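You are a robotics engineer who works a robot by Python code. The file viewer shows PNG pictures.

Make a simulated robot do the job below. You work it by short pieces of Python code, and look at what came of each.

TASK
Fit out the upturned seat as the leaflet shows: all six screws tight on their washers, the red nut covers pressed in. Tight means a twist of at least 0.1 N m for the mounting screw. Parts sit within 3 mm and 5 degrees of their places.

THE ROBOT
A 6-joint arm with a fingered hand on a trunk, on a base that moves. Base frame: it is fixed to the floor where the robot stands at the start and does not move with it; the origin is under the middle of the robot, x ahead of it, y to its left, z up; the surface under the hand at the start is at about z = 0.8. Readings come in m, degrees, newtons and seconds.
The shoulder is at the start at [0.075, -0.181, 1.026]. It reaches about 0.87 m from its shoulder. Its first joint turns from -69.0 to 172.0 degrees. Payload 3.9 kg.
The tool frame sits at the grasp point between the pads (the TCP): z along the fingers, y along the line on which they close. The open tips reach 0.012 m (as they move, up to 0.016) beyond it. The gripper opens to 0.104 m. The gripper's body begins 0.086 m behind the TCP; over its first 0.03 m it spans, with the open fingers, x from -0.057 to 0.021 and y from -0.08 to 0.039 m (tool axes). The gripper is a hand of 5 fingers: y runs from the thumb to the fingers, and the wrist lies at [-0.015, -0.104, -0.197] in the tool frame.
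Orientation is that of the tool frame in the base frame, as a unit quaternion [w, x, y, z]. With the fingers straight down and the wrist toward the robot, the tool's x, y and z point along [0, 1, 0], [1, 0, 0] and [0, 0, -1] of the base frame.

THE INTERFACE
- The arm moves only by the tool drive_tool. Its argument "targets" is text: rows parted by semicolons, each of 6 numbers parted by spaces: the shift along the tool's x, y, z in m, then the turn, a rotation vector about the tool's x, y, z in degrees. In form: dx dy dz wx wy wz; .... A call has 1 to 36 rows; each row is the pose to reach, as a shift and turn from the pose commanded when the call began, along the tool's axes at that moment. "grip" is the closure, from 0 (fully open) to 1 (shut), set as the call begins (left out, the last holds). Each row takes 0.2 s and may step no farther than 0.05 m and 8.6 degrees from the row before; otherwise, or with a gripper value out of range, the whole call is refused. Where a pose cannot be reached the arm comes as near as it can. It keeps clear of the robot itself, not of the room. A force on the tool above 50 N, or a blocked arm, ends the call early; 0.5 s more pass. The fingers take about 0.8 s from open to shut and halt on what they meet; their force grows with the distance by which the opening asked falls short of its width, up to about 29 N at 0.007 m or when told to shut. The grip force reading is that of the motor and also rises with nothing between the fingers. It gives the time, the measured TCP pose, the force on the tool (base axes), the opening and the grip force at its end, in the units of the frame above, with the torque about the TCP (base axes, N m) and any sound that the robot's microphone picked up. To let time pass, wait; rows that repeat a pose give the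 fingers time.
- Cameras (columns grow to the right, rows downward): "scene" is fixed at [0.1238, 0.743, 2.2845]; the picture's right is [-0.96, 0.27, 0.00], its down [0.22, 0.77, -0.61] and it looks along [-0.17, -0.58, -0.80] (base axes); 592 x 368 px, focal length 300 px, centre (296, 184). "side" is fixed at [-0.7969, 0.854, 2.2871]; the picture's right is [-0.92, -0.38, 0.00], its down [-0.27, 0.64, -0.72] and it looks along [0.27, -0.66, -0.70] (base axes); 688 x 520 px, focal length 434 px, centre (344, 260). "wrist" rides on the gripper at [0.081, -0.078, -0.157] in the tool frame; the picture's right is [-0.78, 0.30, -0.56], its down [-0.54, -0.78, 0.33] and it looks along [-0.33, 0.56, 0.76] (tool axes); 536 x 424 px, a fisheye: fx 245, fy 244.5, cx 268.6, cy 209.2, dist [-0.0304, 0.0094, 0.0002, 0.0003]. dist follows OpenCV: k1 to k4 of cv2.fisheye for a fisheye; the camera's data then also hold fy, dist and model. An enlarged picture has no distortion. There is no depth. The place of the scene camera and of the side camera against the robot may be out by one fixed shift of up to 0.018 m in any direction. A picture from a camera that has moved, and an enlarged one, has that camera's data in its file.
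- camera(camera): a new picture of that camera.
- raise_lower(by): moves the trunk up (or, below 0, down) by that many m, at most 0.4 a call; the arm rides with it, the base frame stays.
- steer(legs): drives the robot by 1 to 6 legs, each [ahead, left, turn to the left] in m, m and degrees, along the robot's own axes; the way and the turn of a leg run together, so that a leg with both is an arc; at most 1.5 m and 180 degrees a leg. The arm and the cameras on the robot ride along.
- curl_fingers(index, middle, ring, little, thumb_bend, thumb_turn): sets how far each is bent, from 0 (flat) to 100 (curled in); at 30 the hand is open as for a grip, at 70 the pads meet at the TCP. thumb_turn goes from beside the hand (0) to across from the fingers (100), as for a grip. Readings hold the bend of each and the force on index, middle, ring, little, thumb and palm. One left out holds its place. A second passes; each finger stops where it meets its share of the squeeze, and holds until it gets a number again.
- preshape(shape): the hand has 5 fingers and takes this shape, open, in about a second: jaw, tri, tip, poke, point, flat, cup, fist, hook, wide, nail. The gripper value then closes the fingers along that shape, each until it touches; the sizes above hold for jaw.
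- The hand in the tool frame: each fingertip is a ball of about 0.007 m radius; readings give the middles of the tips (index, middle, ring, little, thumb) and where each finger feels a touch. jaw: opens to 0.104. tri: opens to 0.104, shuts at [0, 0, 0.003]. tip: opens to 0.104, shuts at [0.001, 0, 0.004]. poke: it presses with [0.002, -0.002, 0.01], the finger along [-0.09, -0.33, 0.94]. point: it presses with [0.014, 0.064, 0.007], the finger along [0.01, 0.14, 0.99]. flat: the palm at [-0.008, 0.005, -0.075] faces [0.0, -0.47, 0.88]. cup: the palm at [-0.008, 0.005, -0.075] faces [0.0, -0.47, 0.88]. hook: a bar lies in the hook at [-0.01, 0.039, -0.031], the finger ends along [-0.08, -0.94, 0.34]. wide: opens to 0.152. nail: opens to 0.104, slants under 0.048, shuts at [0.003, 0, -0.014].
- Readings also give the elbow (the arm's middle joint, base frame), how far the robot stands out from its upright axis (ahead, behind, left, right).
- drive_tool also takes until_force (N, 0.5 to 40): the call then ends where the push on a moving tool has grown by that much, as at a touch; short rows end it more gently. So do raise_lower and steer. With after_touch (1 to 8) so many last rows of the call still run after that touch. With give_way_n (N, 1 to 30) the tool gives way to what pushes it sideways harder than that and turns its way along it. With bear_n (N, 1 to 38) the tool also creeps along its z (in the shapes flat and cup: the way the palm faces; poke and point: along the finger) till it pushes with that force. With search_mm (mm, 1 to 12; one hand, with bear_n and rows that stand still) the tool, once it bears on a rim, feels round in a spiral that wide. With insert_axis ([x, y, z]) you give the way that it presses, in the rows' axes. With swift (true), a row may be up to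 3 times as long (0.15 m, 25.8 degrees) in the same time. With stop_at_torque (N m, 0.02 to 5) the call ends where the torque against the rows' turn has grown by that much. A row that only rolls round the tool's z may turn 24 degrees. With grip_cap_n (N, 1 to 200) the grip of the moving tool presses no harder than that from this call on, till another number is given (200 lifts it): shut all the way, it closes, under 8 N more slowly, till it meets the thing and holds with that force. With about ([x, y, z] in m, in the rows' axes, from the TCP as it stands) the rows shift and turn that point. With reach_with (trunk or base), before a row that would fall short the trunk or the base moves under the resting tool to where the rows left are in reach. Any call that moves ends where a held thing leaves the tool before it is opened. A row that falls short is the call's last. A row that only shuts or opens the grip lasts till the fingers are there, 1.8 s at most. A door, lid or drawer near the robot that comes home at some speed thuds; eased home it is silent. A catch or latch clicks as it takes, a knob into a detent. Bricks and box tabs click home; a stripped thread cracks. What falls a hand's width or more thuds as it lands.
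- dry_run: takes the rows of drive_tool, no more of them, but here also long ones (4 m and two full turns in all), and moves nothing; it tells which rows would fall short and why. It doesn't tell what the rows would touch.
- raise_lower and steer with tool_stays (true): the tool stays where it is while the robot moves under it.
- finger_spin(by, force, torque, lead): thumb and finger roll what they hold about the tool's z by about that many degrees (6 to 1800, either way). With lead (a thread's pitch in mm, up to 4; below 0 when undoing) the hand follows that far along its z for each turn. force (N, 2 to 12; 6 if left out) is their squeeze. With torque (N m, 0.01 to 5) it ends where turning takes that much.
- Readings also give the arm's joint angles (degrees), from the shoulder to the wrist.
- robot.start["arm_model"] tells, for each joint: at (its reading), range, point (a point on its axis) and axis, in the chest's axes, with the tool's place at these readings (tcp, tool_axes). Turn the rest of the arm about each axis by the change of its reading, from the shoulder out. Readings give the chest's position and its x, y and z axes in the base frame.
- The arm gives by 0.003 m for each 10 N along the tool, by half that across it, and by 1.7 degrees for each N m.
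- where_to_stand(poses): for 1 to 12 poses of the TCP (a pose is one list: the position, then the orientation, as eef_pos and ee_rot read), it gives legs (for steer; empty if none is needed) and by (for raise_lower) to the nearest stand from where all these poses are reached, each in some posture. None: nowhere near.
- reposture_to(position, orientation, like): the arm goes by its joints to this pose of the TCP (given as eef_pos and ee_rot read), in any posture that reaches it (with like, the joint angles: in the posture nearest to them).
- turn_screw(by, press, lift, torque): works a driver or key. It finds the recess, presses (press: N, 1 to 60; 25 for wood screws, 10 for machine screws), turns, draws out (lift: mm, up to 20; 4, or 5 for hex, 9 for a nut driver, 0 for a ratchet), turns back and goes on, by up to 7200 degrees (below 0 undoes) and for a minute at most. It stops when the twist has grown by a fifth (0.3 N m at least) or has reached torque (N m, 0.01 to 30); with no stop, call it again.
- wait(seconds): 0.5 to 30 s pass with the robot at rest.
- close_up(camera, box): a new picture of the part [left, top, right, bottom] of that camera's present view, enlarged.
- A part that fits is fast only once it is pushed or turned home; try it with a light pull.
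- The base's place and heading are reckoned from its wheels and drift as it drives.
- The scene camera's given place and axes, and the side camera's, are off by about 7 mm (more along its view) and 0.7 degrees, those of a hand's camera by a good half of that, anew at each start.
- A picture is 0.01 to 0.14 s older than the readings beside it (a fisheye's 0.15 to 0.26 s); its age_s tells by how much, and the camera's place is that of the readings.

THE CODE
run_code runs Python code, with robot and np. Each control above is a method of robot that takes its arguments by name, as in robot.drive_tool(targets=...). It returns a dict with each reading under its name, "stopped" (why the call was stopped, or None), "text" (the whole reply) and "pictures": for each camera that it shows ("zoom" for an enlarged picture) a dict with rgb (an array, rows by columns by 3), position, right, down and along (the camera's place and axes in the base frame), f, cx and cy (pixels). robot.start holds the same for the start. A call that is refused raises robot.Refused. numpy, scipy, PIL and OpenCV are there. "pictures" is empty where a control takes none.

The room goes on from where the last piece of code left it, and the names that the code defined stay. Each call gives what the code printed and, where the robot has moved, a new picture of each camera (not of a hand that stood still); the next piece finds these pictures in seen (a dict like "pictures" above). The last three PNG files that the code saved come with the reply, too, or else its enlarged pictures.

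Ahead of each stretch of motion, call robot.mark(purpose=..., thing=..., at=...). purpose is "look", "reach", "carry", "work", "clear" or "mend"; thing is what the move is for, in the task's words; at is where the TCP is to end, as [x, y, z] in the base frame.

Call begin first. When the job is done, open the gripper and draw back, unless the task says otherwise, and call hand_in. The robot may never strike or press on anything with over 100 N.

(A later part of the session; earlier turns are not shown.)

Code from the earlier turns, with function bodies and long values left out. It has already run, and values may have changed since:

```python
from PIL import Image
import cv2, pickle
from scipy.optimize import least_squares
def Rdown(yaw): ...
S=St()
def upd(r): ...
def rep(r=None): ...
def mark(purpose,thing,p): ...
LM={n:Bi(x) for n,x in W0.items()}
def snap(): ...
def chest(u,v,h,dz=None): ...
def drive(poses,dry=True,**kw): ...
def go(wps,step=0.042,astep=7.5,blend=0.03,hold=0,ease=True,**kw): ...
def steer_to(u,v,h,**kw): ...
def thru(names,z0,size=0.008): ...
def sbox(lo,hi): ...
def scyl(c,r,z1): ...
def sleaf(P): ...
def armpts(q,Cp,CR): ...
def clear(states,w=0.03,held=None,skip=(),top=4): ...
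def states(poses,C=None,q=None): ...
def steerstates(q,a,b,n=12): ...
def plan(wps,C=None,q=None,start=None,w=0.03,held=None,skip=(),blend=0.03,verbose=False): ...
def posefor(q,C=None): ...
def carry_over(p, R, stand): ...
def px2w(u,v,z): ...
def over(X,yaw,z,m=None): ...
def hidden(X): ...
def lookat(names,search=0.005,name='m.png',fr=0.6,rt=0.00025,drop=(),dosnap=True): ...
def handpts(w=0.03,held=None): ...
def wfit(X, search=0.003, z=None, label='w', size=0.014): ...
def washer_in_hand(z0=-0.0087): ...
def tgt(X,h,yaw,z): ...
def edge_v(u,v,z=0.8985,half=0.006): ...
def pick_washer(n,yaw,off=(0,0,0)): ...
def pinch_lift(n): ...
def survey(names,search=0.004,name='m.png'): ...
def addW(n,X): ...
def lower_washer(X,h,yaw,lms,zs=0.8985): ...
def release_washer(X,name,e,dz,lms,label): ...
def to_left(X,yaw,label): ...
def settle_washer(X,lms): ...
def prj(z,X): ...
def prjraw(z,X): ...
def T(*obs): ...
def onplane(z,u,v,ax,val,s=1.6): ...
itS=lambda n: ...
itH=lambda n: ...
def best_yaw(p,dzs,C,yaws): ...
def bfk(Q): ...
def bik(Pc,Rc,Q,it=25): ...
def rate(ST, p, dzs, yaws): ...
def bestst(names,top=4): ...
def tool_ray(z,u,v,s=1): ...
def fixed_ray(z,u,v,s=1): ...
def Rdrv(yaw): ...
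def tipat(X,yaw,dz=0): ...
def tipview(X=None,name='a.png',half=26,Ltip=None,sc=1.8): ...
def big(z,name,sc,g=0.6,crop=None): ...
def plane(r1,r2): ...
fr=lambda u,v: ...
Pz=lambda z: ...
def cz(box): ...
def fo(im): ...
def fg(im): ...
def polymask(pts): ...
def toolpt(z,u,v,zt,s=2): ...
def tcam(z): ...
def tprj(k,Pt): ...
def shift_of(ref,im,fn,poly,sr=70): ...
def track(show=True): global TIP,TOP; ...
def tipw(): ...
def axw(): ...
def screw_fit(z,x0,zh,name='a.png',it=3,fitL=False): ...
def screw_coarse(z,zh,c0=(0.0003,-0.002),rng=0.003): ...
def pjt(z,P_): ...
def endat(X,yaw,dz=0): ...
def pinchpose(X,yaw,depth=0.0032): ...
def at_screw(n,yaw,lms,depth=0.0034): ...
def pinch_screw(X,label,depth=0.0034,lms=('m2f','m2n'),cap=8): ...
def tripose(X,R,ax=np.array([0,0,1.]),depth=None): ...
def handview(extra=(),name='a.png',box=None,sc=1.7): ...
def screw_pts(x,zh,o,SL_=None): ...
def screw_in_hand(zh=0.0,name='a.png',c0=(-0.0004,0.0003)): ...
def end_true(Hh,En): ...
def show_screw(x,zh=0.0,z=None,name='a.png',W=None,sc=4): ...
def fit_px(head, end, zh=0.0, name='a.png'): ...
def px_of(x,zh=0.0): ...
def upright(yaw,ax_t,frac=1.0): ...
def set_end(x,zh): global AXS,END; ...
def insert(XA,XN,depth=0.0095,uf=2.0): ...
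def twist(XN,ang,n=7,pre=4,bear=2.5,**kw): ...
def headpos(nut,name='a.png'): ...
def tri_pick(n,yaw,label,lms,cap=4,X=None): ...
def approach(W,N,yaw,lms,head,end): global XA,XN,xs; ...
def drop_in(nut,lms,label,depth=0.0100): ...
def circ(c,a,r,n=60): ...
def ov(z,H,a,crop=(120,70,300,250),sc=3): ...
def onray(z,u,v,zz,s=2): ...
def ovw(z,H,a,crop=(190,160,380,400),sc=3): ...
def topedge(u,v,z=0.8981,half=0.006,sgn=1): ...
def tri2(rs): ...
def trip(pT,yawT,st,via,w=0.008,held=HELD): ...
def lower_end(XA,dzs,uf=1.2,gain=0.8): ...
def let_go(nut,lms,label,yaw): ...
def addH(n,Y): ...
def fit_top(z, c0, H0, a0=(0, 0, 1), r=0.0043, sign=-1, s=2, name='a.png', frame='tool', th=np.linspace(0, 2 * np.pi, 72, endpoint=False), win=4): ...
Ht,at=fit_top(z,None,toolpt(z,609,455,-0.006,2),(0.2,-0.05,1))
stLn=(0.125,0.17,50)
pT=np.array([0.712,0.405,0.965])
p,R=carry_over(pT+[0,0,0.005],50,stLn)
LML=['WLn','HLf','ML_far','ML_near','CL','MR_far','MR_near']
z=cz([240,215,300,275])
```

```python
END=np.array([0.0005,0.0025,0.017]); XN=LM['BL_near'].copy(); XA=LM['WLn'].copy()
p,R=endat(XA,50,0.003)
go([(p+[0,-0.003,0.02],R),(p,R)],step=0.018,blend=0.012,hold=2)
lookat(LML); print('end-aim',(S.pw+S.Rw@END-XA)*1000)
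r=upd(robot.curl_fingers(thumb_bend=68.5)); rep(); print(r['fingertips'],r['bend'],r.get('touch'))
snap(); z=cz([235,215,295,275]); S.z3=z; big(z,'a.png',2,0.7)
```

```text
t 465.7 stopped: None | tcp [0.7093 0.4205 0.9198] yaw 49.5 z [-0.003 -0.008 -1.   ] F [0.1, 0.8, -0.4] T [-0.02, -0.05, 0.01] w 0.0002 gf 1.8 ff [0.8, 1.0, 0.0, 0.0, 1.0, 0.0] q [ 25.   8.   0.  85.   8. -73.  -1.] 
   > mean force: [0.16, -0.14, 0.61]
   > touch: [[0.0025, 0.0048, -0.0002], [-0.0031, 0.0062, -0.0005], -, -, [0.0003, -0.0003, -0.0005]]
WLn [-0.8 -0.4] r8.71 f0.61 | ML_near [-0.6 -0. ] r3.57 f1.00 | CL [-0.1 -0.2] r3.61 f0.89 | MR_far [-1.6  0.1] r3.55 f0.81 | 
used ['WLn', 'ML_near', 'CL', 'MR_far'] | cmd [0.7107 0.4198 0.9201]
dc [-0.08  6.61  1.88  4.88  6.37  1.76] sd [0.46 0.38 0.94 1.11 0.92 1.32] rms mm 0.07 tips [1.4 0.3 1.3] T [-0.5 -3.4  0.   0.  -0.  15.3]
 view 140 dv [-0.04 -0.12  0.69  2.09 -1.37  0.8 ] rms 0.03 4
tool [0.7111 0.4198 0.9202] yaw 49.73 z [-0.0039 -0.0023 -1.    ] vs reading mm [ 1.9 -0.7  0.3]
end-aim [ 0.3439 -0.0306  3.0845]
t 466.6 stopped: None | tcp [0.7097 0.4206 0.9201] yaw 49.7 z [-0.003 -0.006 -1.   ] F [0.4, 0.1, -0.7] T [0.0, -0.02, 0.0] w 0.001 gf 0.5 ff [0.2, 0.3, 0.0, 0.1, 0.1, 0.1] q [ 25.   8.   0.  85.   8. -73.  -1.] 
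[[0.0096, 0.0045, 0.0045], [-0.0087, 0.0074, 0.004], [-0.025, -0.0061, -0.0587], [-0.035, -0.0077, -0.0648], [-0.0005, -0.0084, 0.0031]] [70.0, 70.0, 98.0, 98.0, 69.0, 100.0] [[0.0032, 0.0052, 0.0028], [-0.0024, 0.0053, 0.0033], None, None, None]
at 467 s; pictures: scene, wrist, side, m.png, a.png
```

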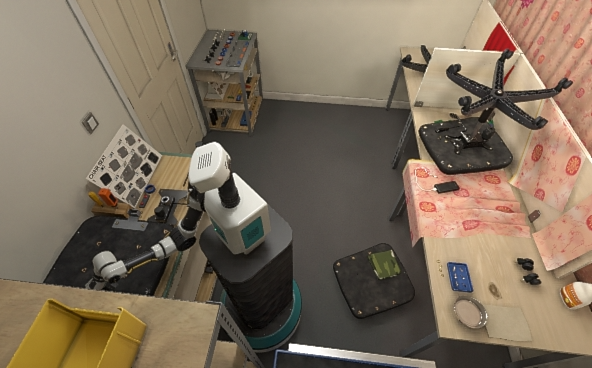

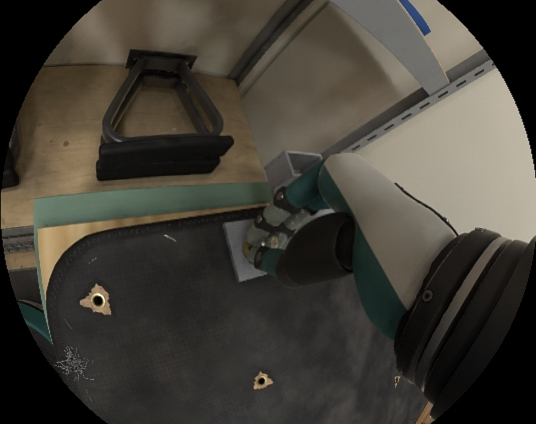

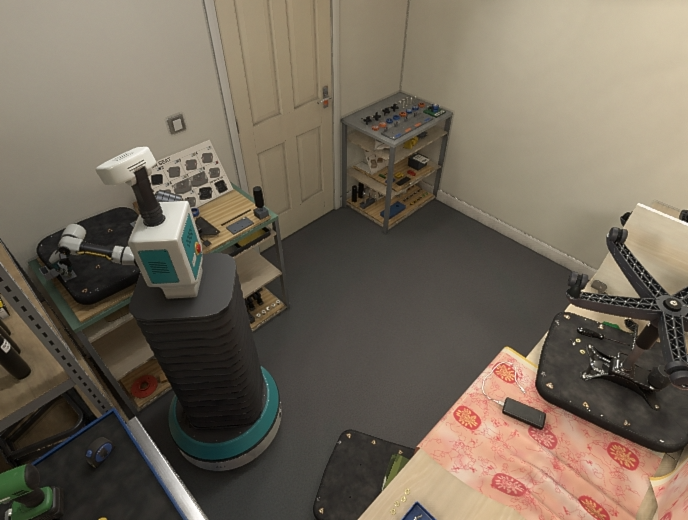

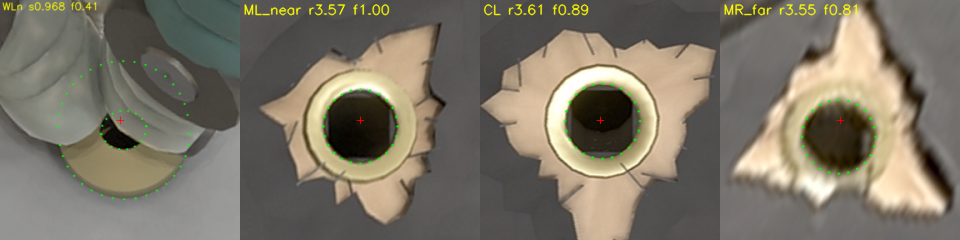

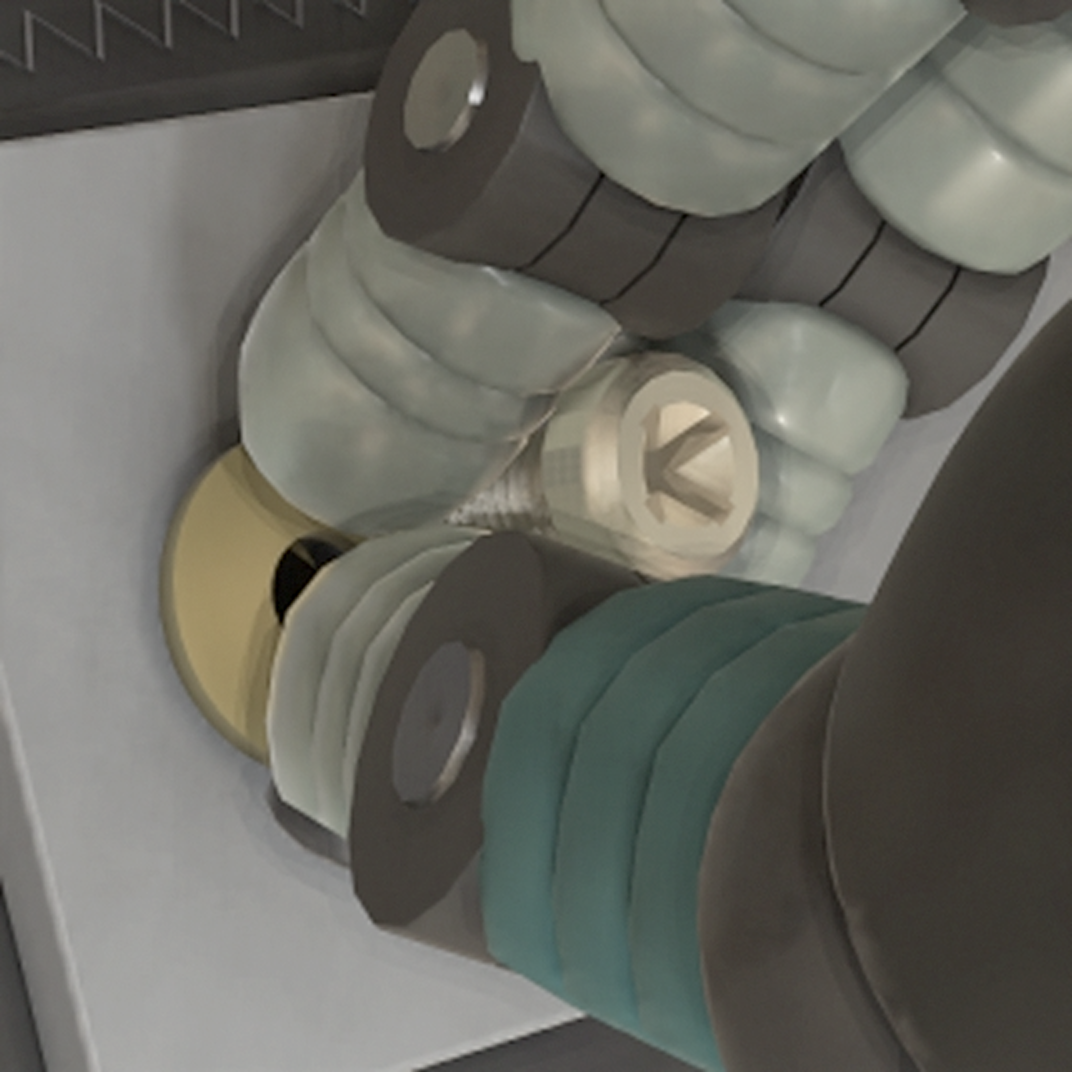

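```python
Ht,at=fit_top(z,None,toolpt(z,688,464,-0.009,2),(0.12,0,1),name='b.png'); print('end',(Ht+at*0.0201)*1000)
r=upd(robot.curl_fingers(middle=68.3,thumb_bend=69.2)); rep(); print(r['fingertips'],r['bend'],r.get('touch'))
snap(); z=cz([235,215,295,275]); S.z3=z; big(z,'a.png',2,0.7)
```

```text
H [-1.11  2.45 -9.14] axis [0.146 0.074 0.986] inl 38 of 72
end [ 1.8306  3.9324 10.6901]
t 467.6 stopped: None | tcp [0.7097 0.4205 0.92  ] yaw 49.8 z [-0.003 -0.008 -1.   ] F [-0.7, -0.1, -0.3] T [0.01, 0.0, 0.02] w 0.0012 gf 0.5 ff [0.1, 0.1, 0.1, 0.0, 0.1, 0.1] q [ 25.   8.   0.  85.   8. -73.  -1.] 
[[0.0079, 0.0036, 0.0037], [-0.0082, 0.008, 0.0042], [-0.025, -0.0061, -0.0587], [-0.035, -0.0077, -0.0648], [0.0001, -0.0091, 0.0029]] [70.0, 69.0, 98.0, 98.0, 69.0, 100.0] None
at 468 s; pictures: scene, wrist, side, b.png, a.png
```

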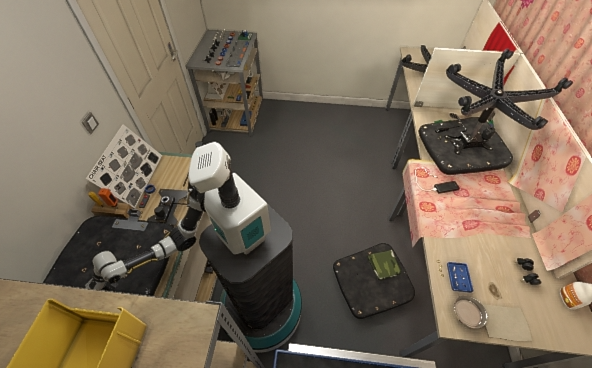

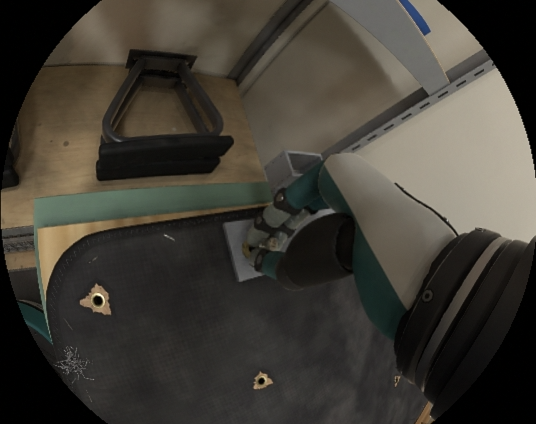

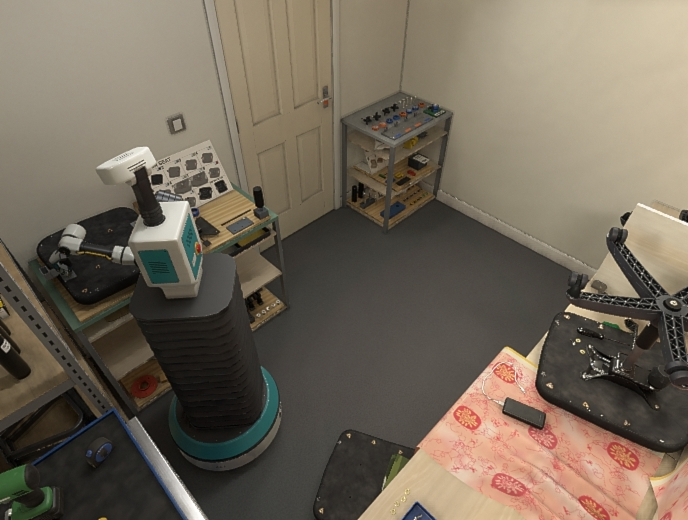

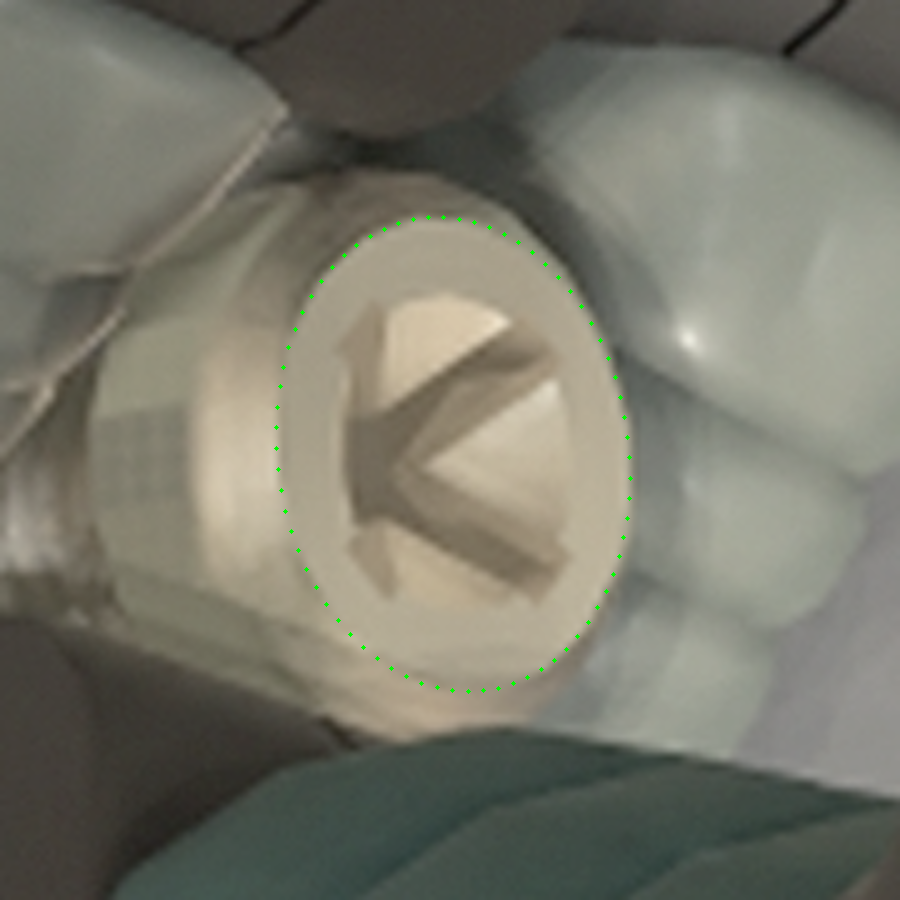

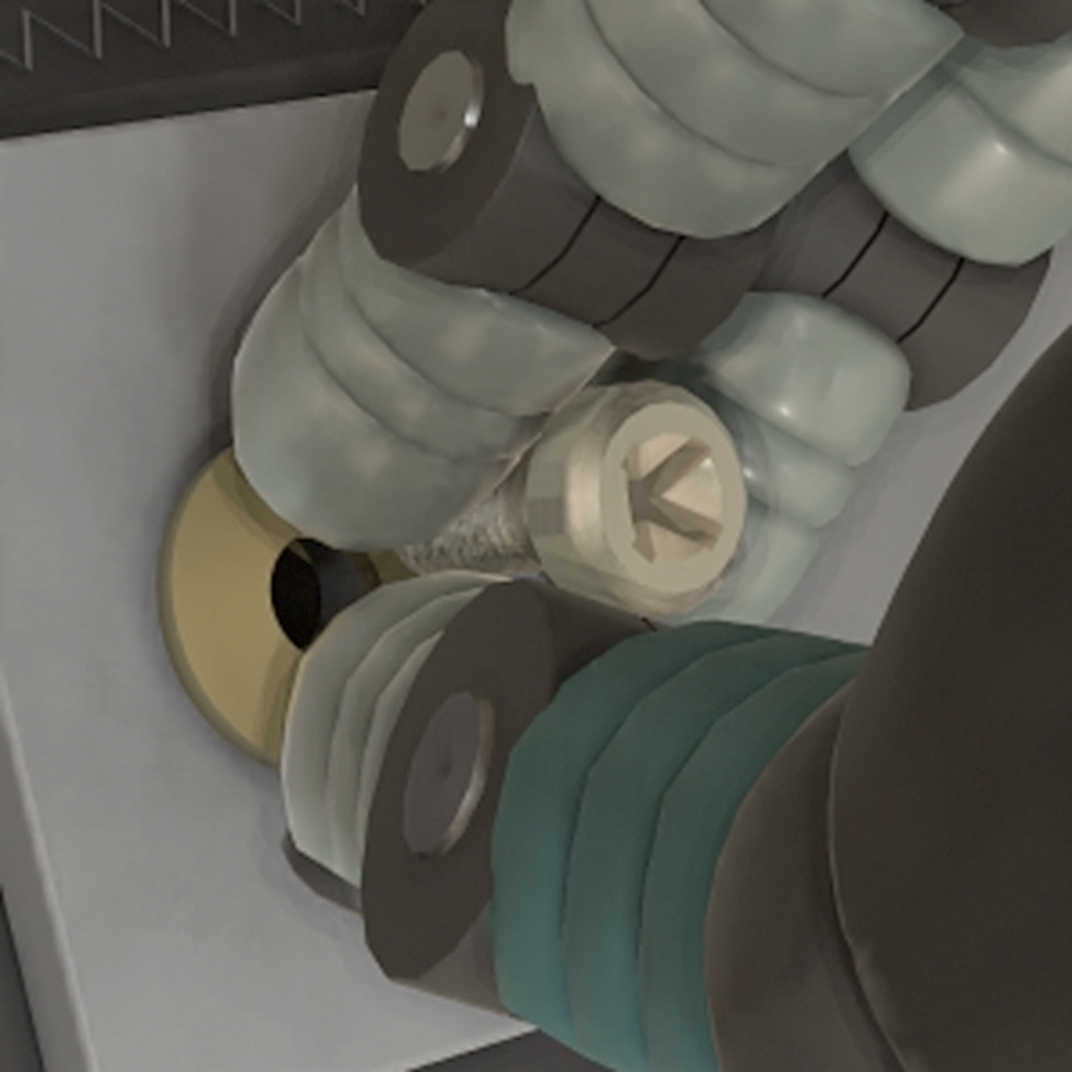

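```python
Ht,at=fit_top(z,None,toolpt(z,675,496,-0.007,2),(0.12,0.1,1),name='b.png'); print('end',(Ht+at*0.0201)*1000)
def ovt(z,H,a,crop=(150,170,400,340),sc=4,name='a.png',W=None):
    im=z['rgb'][crop[1]:crop[3],crop[0]:crop[2]].astype('f4'); v=cv2.resize(np.clip(255*(im/im.max())**0.7,0,255).astype('uint8'),None,fx=sc,fy=sc,interpolation=cv2.INTER_CUBIC)
    a=a/np.linalg.norm(a); L=[(H,a,0.0043,(0,255,0)),(H+a*0.0044,a,0.0055,(0,255,255)),(H+a*0.0195,a,0.003,(255,0,0))]
    if W is not None: L.append((S.Rw.T@(W-S.pw),S.Rw.T@[0,0,-1.],0.0032,(255,0,255)))
    for c,ax,r,col in L:
        for p in circ(c,ax,r,40): q=(pjt(z,p)[0]-crop[:2]+.5)*sc-.5; cv2.circle(v,(int(q[0]),int(q[1])),1,col,-1)
    Image.fromarray(v).save(name)
ovt(z,Ht,at,crop=(120,170,390,340),W=XA)
```

```text
H [-1.19  0.8  -8.6 ] axis [0.137 0.133 0.982] inl 41 of 72
end [ 1.5738  3.4785 11.1235]
at 468 s; pictures: b.png, a.png
```

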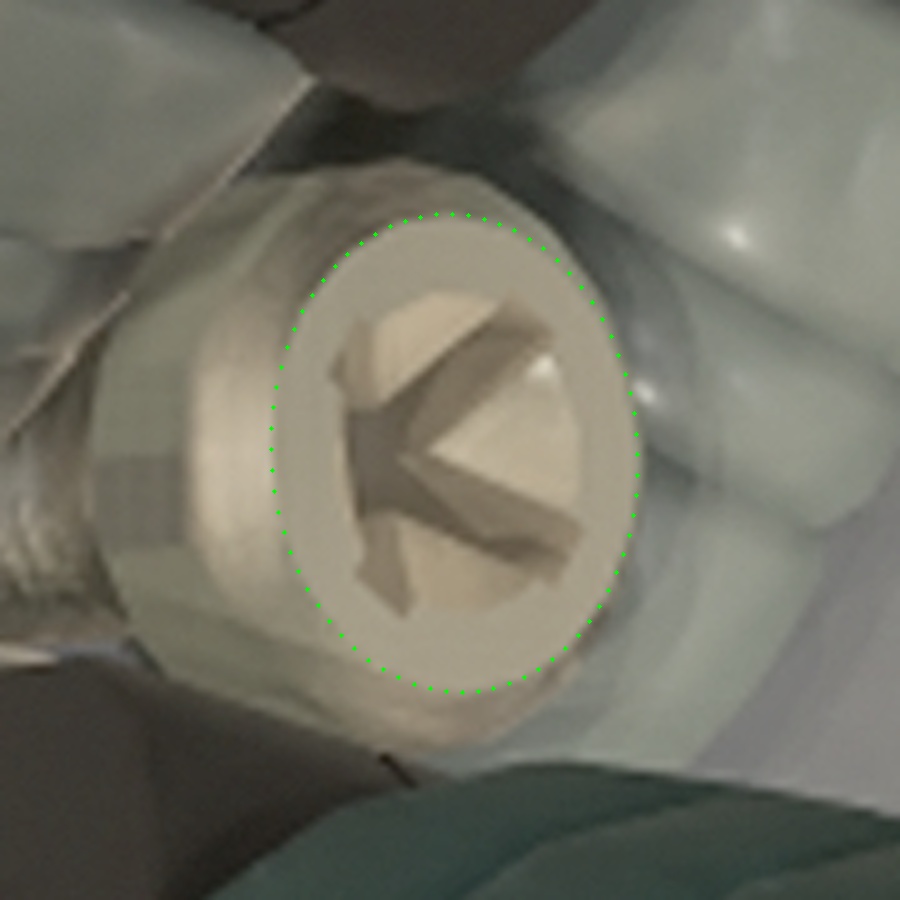

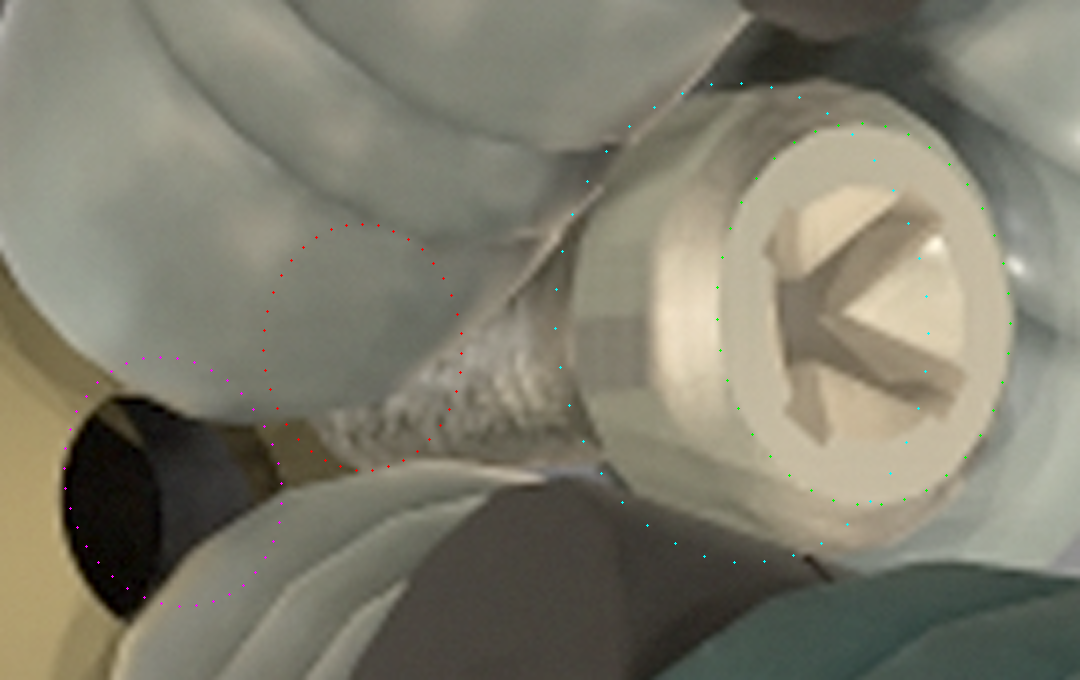

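```python
lookat(LML,drop=('WLn',)); z=cz([235,215,295,275]); ovt(z,Ht,at,crop=(120,170,390,340),W=XA,name='b.png')
END=np.array([0.0011,0.0036,0.0111]); print('end-aim',(S.pw+S.Rw@END-XA)*1000)
R0=S.Rw.copy(); XA=LM['WLn']+[0.0001,0.0002,0]
drive([(XA+[0,0,dz]-R0@END,R0) for dz in(0.006,0.003,0.0013,0.0013,0.0013)],dry=False)
lookat(LML,drop=('WLn',)); z=cz([235,215,295,275]); S.z3=z; ovt(z,Ht,at,crop=(120,170,390,340),W=XA); print('end-aim',(S.pw+S.Rw@END-XA)*1000)
```

```text
WLn [-0.4 -0.7] r8.76 f0.51 | ML_near [-0.2 -0.7] r3.58 f1.00 | CL [-0.1 -0.6] r3.61 f0.90 | MR_far [-0.8 -0.4] r3.57 f0.79 | 
used ['ML_near', 'CL', 'MR_far'] | cmd [0.7111 0.4198 0.9202]
dc [-0.08  6.61  1.88  4.88  6.39  1.75] sd [0.45 0.38 0.94 1.1  0.92 1.32] rms mm 0.07 tips [1.4 0.3 1.3] T [-0.5 -3.3  0.   0.  -0.  15.5]
 view 143 dv [-0.08  0.44 -0.04 -0.25 -1.06  0.44] rms 0.01 3
tool [0.7114 0.4202 0.9195] yaw 49.71 z [-0.0038 -0.0045 -1.    ] vs reading mm [ 1.8 -0.6 -0.4]
end-aim [0.918  1.5516 8.3169]
t 468.7 stopped: None | tcp [0.709  0.4193 0.9146] yaw 49.8 z [-0.003 -0.008 -1.   ] F [0.5, 0.2, -0.5] T [-0.03, 0.03, -0.01] w 0.0012 gf 0.2 ff [0.1, 0.1, 0.0, 0.1, 0.0, 0.1] q [ 24.   8.   0.  85.   8. -72.  -1.] 
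   > mean force: [0.12, -0.11, -0.22]
WLn [-2.   4.9] r8.97 f0.28 | ML_near [-0.6 -1. ] r3.60 f0.99 | CL [-1.4 -0.4] r3.63 f0.90 | MR_far [ 1.  -1.8] r3.58 f0.71 | 
used ['ML_near', 'CL', 'MR_far'] | cmd [0.7106 0.4189 0.9124]
dc [-0.07  6.61  1.88  4.89  6.36  1.75] sd [0.45 0.38 0.94 1.1  0.91 1.32] rms mm 0.07 tips [1.4 0.3 1.3] T [-0.3 -3.1  0.   0.  -0.  15.2]
 view 144 dv [ 0.91  0.14 -1.03  0.88 -0.41 -0.72] rms 0.00 3
tool [0.7098 0.4194 0.9121] yaw 49.71 z [-0.0037 -0.0043 -1.    ] vs reading mm [ 0.5  0.  -2.5]
end-aim [-0.8212  0.5235  0.9211]
at 469 s; pictures: scene, wrist, side, b.png, m.png, a.png
```

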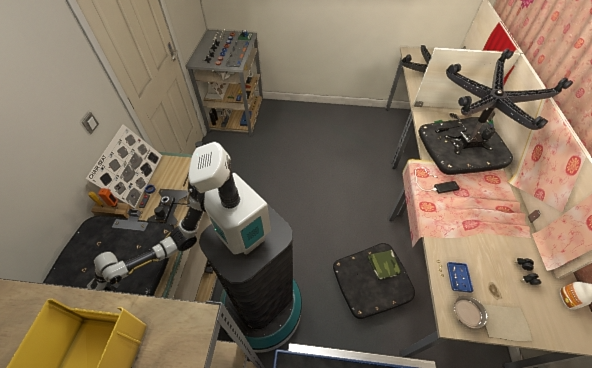

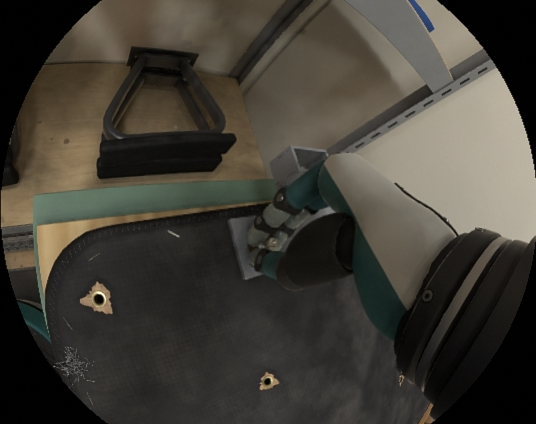

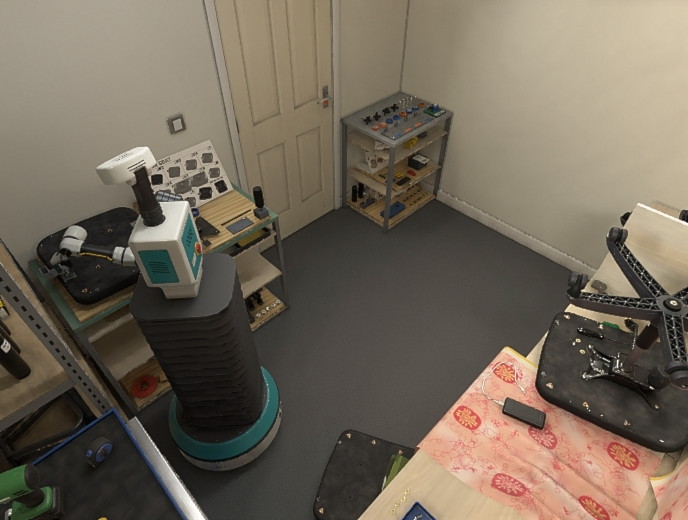

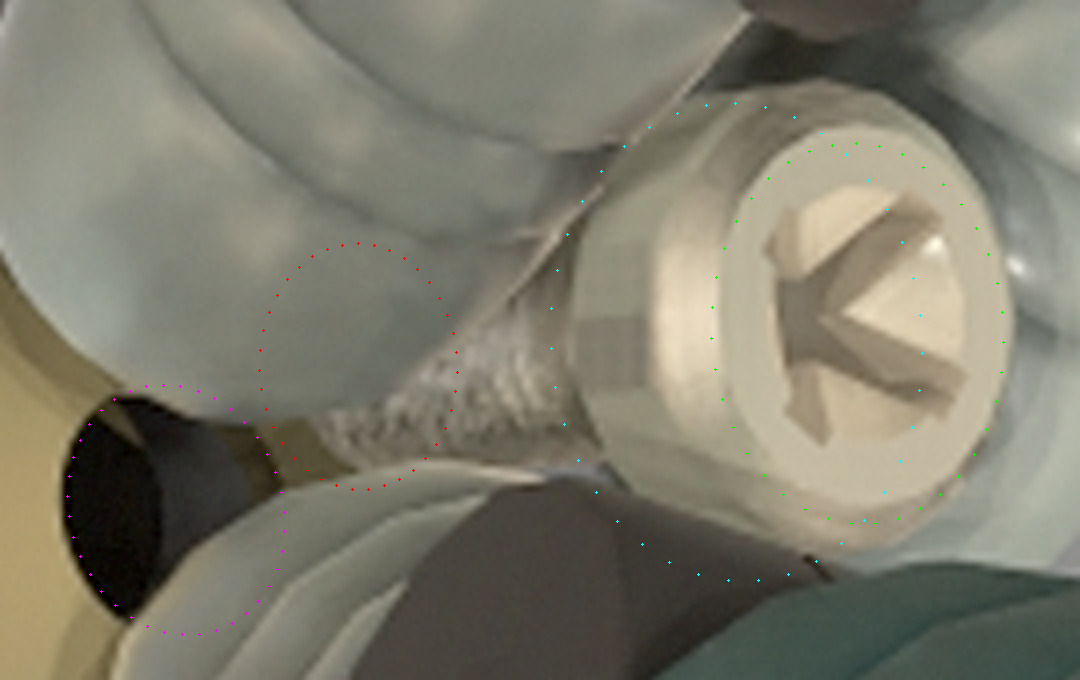

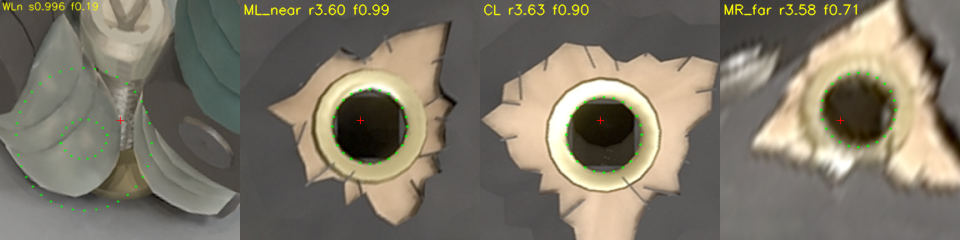

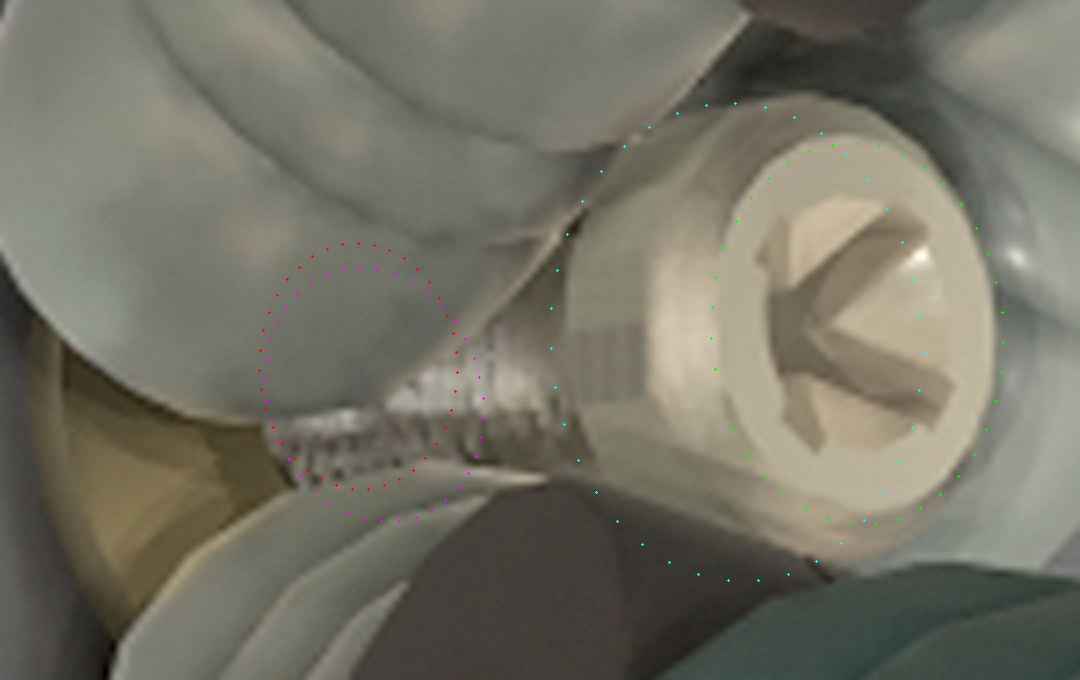

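```python
Ht,at=fit_top(z,None,Ht+[0,0,0.0005],(at[0],at[1],1),name='b.png',win=5); En=Ht+at*0.0201; print('end',En*1000,'end-washer',(S.pw+S.Rw@En-LM['WLn'])*1000,'axis',S.Rw@at)
ovt(z,Ht,at,crop=(100,170,370,360),W=LM['WLn'])
```

```text
H [-1.51  1.51 -7.69] axis [0.156 0.074 0.985] inl 44 of 72
end [ 1.6271  2.993  12.1055] end-washer [-1.5126  0.5914 -0.0985] axis [-0.0752  0.153  -0.9854]
at 469 s; pictures: b.png, a.png
```

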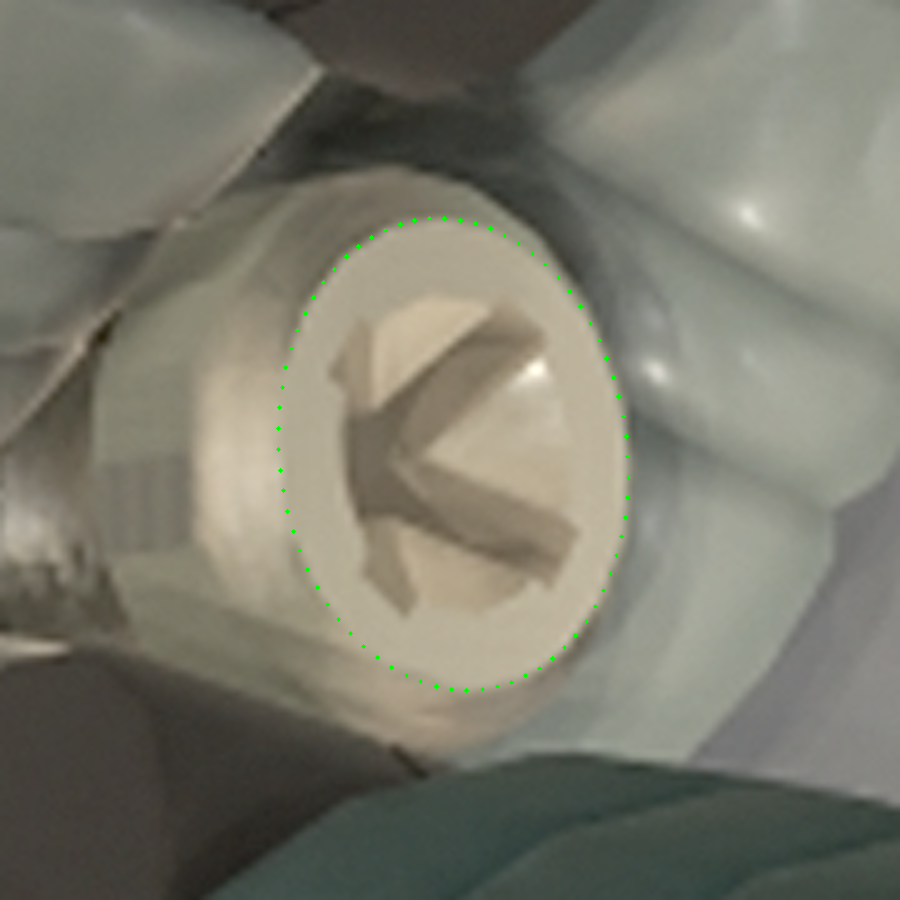

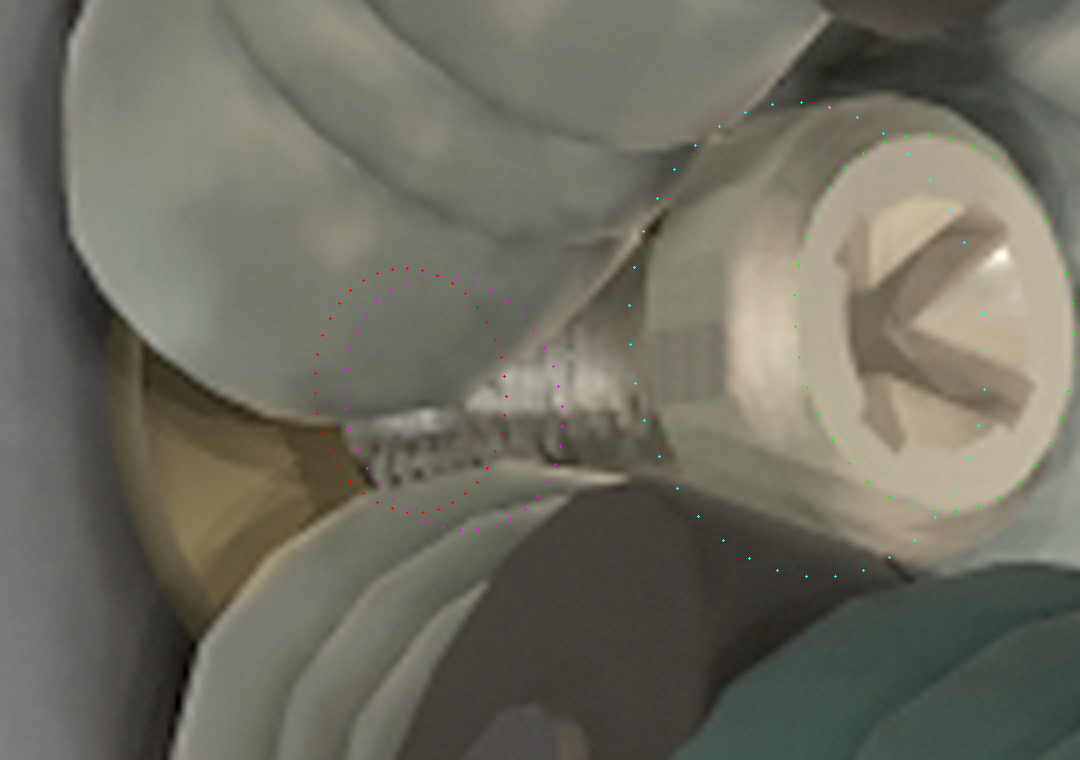

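```python
p0,R0=S.pw.copy(),S.Rw.copy()
drive([(p0+[0.0004,-0.0001,z_],R0) for z_ in(-0.0005,-0.001,-0.0015,-0.0015,-0.0015)],dry=False)
lookat(LML,drop=('WLn',)); z=cz([235,215,295,275]); S.z3=z
Ht,at=fit_top(z,None,Ht,(at[0],at[1],1),name='b.png',win=6); En=Ht+at*0.0201; print('end',En*1000,'end-washer',(S.pw+S.Rw@En-LM['WLn'])*1000,'axis',S.Rw@at)
ovt(z,Ht,at,crop=(100,170,370,360),W=LM['WLn'])
```

```text
t 469.8 stopped: None | tcp [0.7105 0.4178 0.9124] yaw 49.7 z [-0.003 -0.006 -1.   ] F [0.0, 0.4, 1.6] T [-0.02, -0.05, 0.02] w 0.0014 gf 0.7 ff [0.5, 0.9, 0.0, 0.0, 0.0, 0.0] q [ 24.   8.   0.  84.   8. -72.  -1.] 
   > mean force: [-0.29, 0.21, 0.68]
   > touch: [[0.005, 0.0057, 0.0104], [-0.0075, 0.0054, 0.0095], -, -, -]
WLn [2.5 4.7] r8.99 f0.38 | ML_near [ 1.2 -1.5] r3.60 f1.00 | CL [ 0.5 -1.1] r3.64 f0.88 | MR_far [ 2.8 -2.5] r3.57 f0.67 | 
used ['ML_near', 'CL', 'MR_far'] | cmd [0.7102 0.4193 0.9106]
dc [-0.07  6.61  1.87  4.89  6.33  1.77] sd [0.45 0.38 0.94 1.1  0.91 1.32] rms mm 0.07 tips [1.4 0.3 1.3] T [-0.5 -2.8 -0.   0.  -0.  15. ]
 view 145 dv [-0.44  0.7  -0.72  0.97  0.5  -0.8 ] rms 0.01 3
tool [0.7107 0.4187 0.9117] yaw 49.72 z [-0.0029 -0.0029 -1.    ] vs reading mm [ 0.3  0.7 -0.7]
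H [-1.16  0.87 -8.36] axis [0.148 0.049 0.988] inl 44 of 72
end [ 1.8116  1.8537 11.4966] end-washer [-1.4838 -0.8131  0.189 ] axis [-0.0839  0.1299 -0.988 ]
at 470 s; pictures: scene, wrist, side, m.png, b.png, a.png
```

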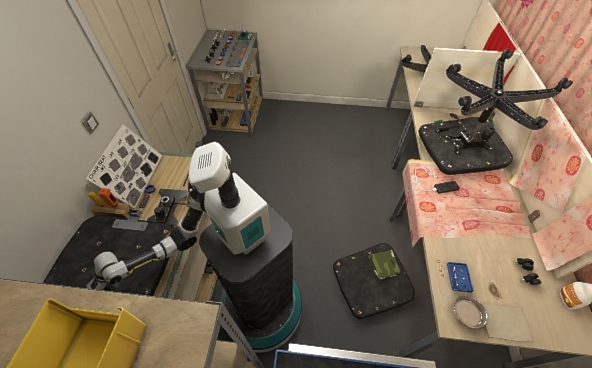

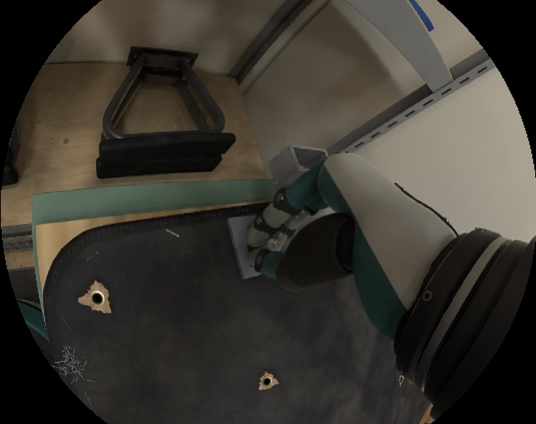

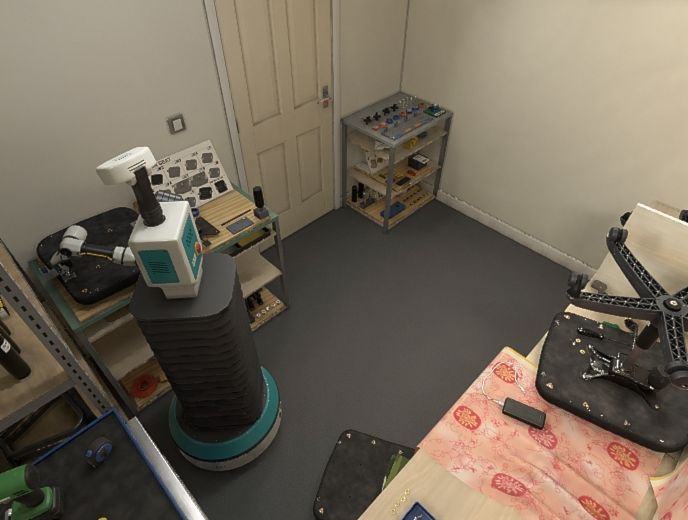

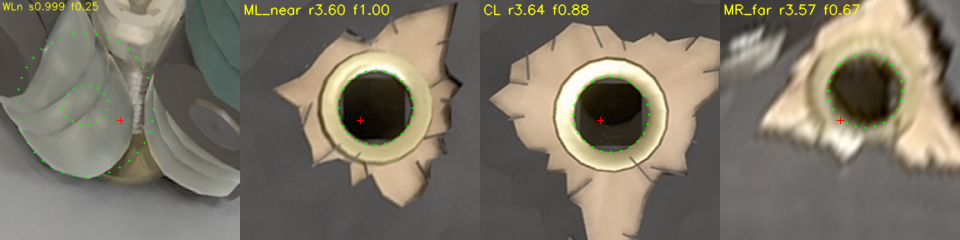

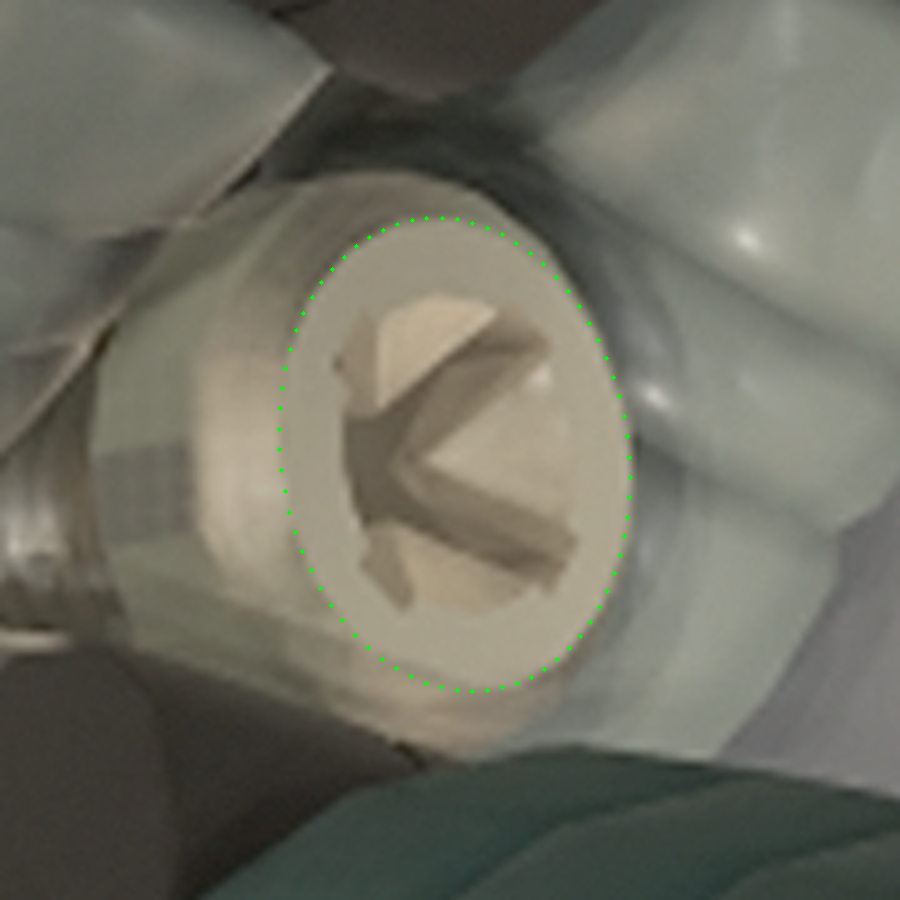

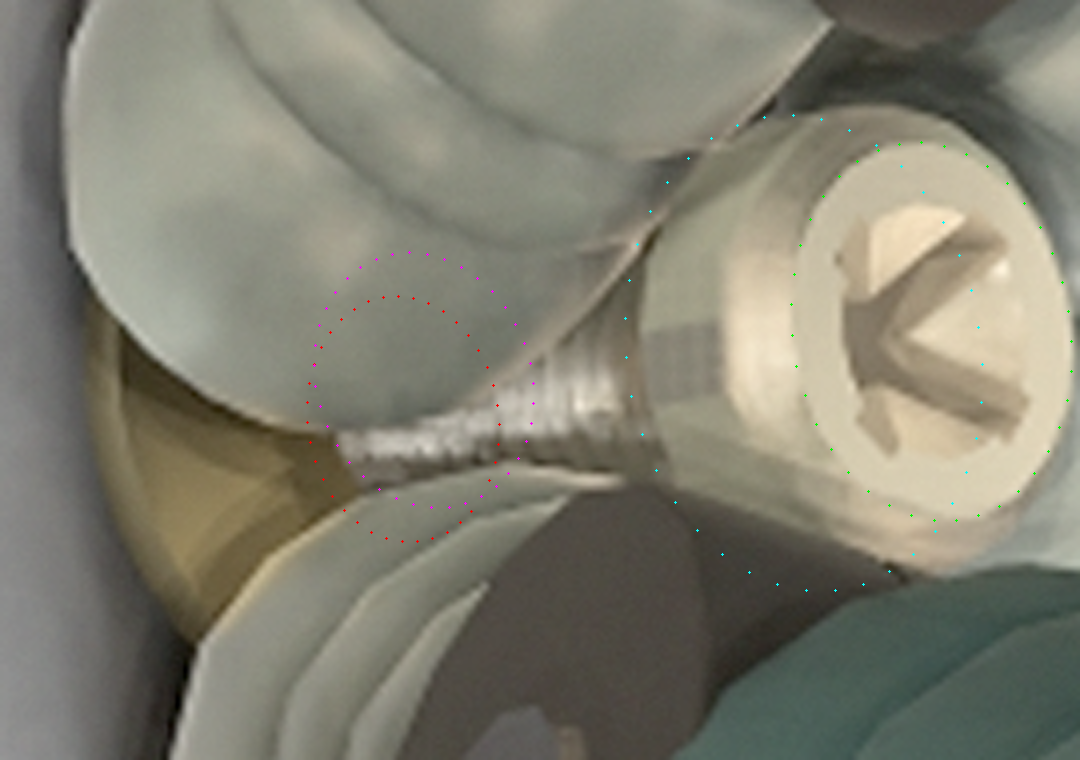

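```python
mark('work','screw for the left bracket, near hole',S.pw)
r=upd(robot.curl_fingers(thumb_bend=67)); rep(); print(r['fingertips'],r['bend'],r.get('touch'))
lookat(LML,drop=('WLn',)); z=cz([235,215,295,275]); S.z3=z; big(z,'a.png',2,0.7)
```

```text
t 471.1 stopped: None | tcp [0.7105 0.418  0.9123] yaw 49.7 z [-0.003 -0.006 -1.   ] F [0.2, -0.5, 1.0] T [-0.01, 0.01, -0.02] w 0.0038 gf 0.3 ff [1.0, 0.3, 0.1, 0.0, 0.1, 0.0] q [ 24.   8.   0.  84.   8. -72.  -1.] 
[[0.0079, 0.0036, 0.0037], [-0.0082, 0.008, 0.0042], [-0.025, -0.0061, -0.0587], [-0.035, -0.0077, -0.0648], [-0.0012, -0.0125, 0.0031]] [70.0, 69.0, 98.0, 98.0, 67.0, 100.0] [[0.0062, 0.007, 0.0125], None, None, None, None]
WLn [2.6 4.7] r9.14 f0.43 | ML_near [ 1.1 -1.2] r3.60 f1.00 | CL [ 0.4 -0.8] r3.63 f0.90 | MR_far [ 2.6 -2.1] r3.56 f0.72 | 
used ['ML_near', 'CL', 'MR_far'] | cmd [0.7107 0.4187 0.9117]
dc [-0.06  6.62  1.87  4.9   6.31  1.78] sd [0.45 0.38 0.94 1.1  0.91 1.32] rms mm 0.07 tips [1.4 0.3 1.3] T [-0.6 -2.6 -0.   0.   0.  14.8]
 view 146 dv [-0.38  0.55 -0.71  0.81  0.46 -0.8 ] rms 0.01 3
tool [0.7106 0.4187 0.9117] yaw 49.71 z [-0.0031 -0.003  -1.    ] vs reading mm [ 0.2  0.5 -0.6]
at 471 s; pictures: scene, wrist, side, m.png, a.png
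```

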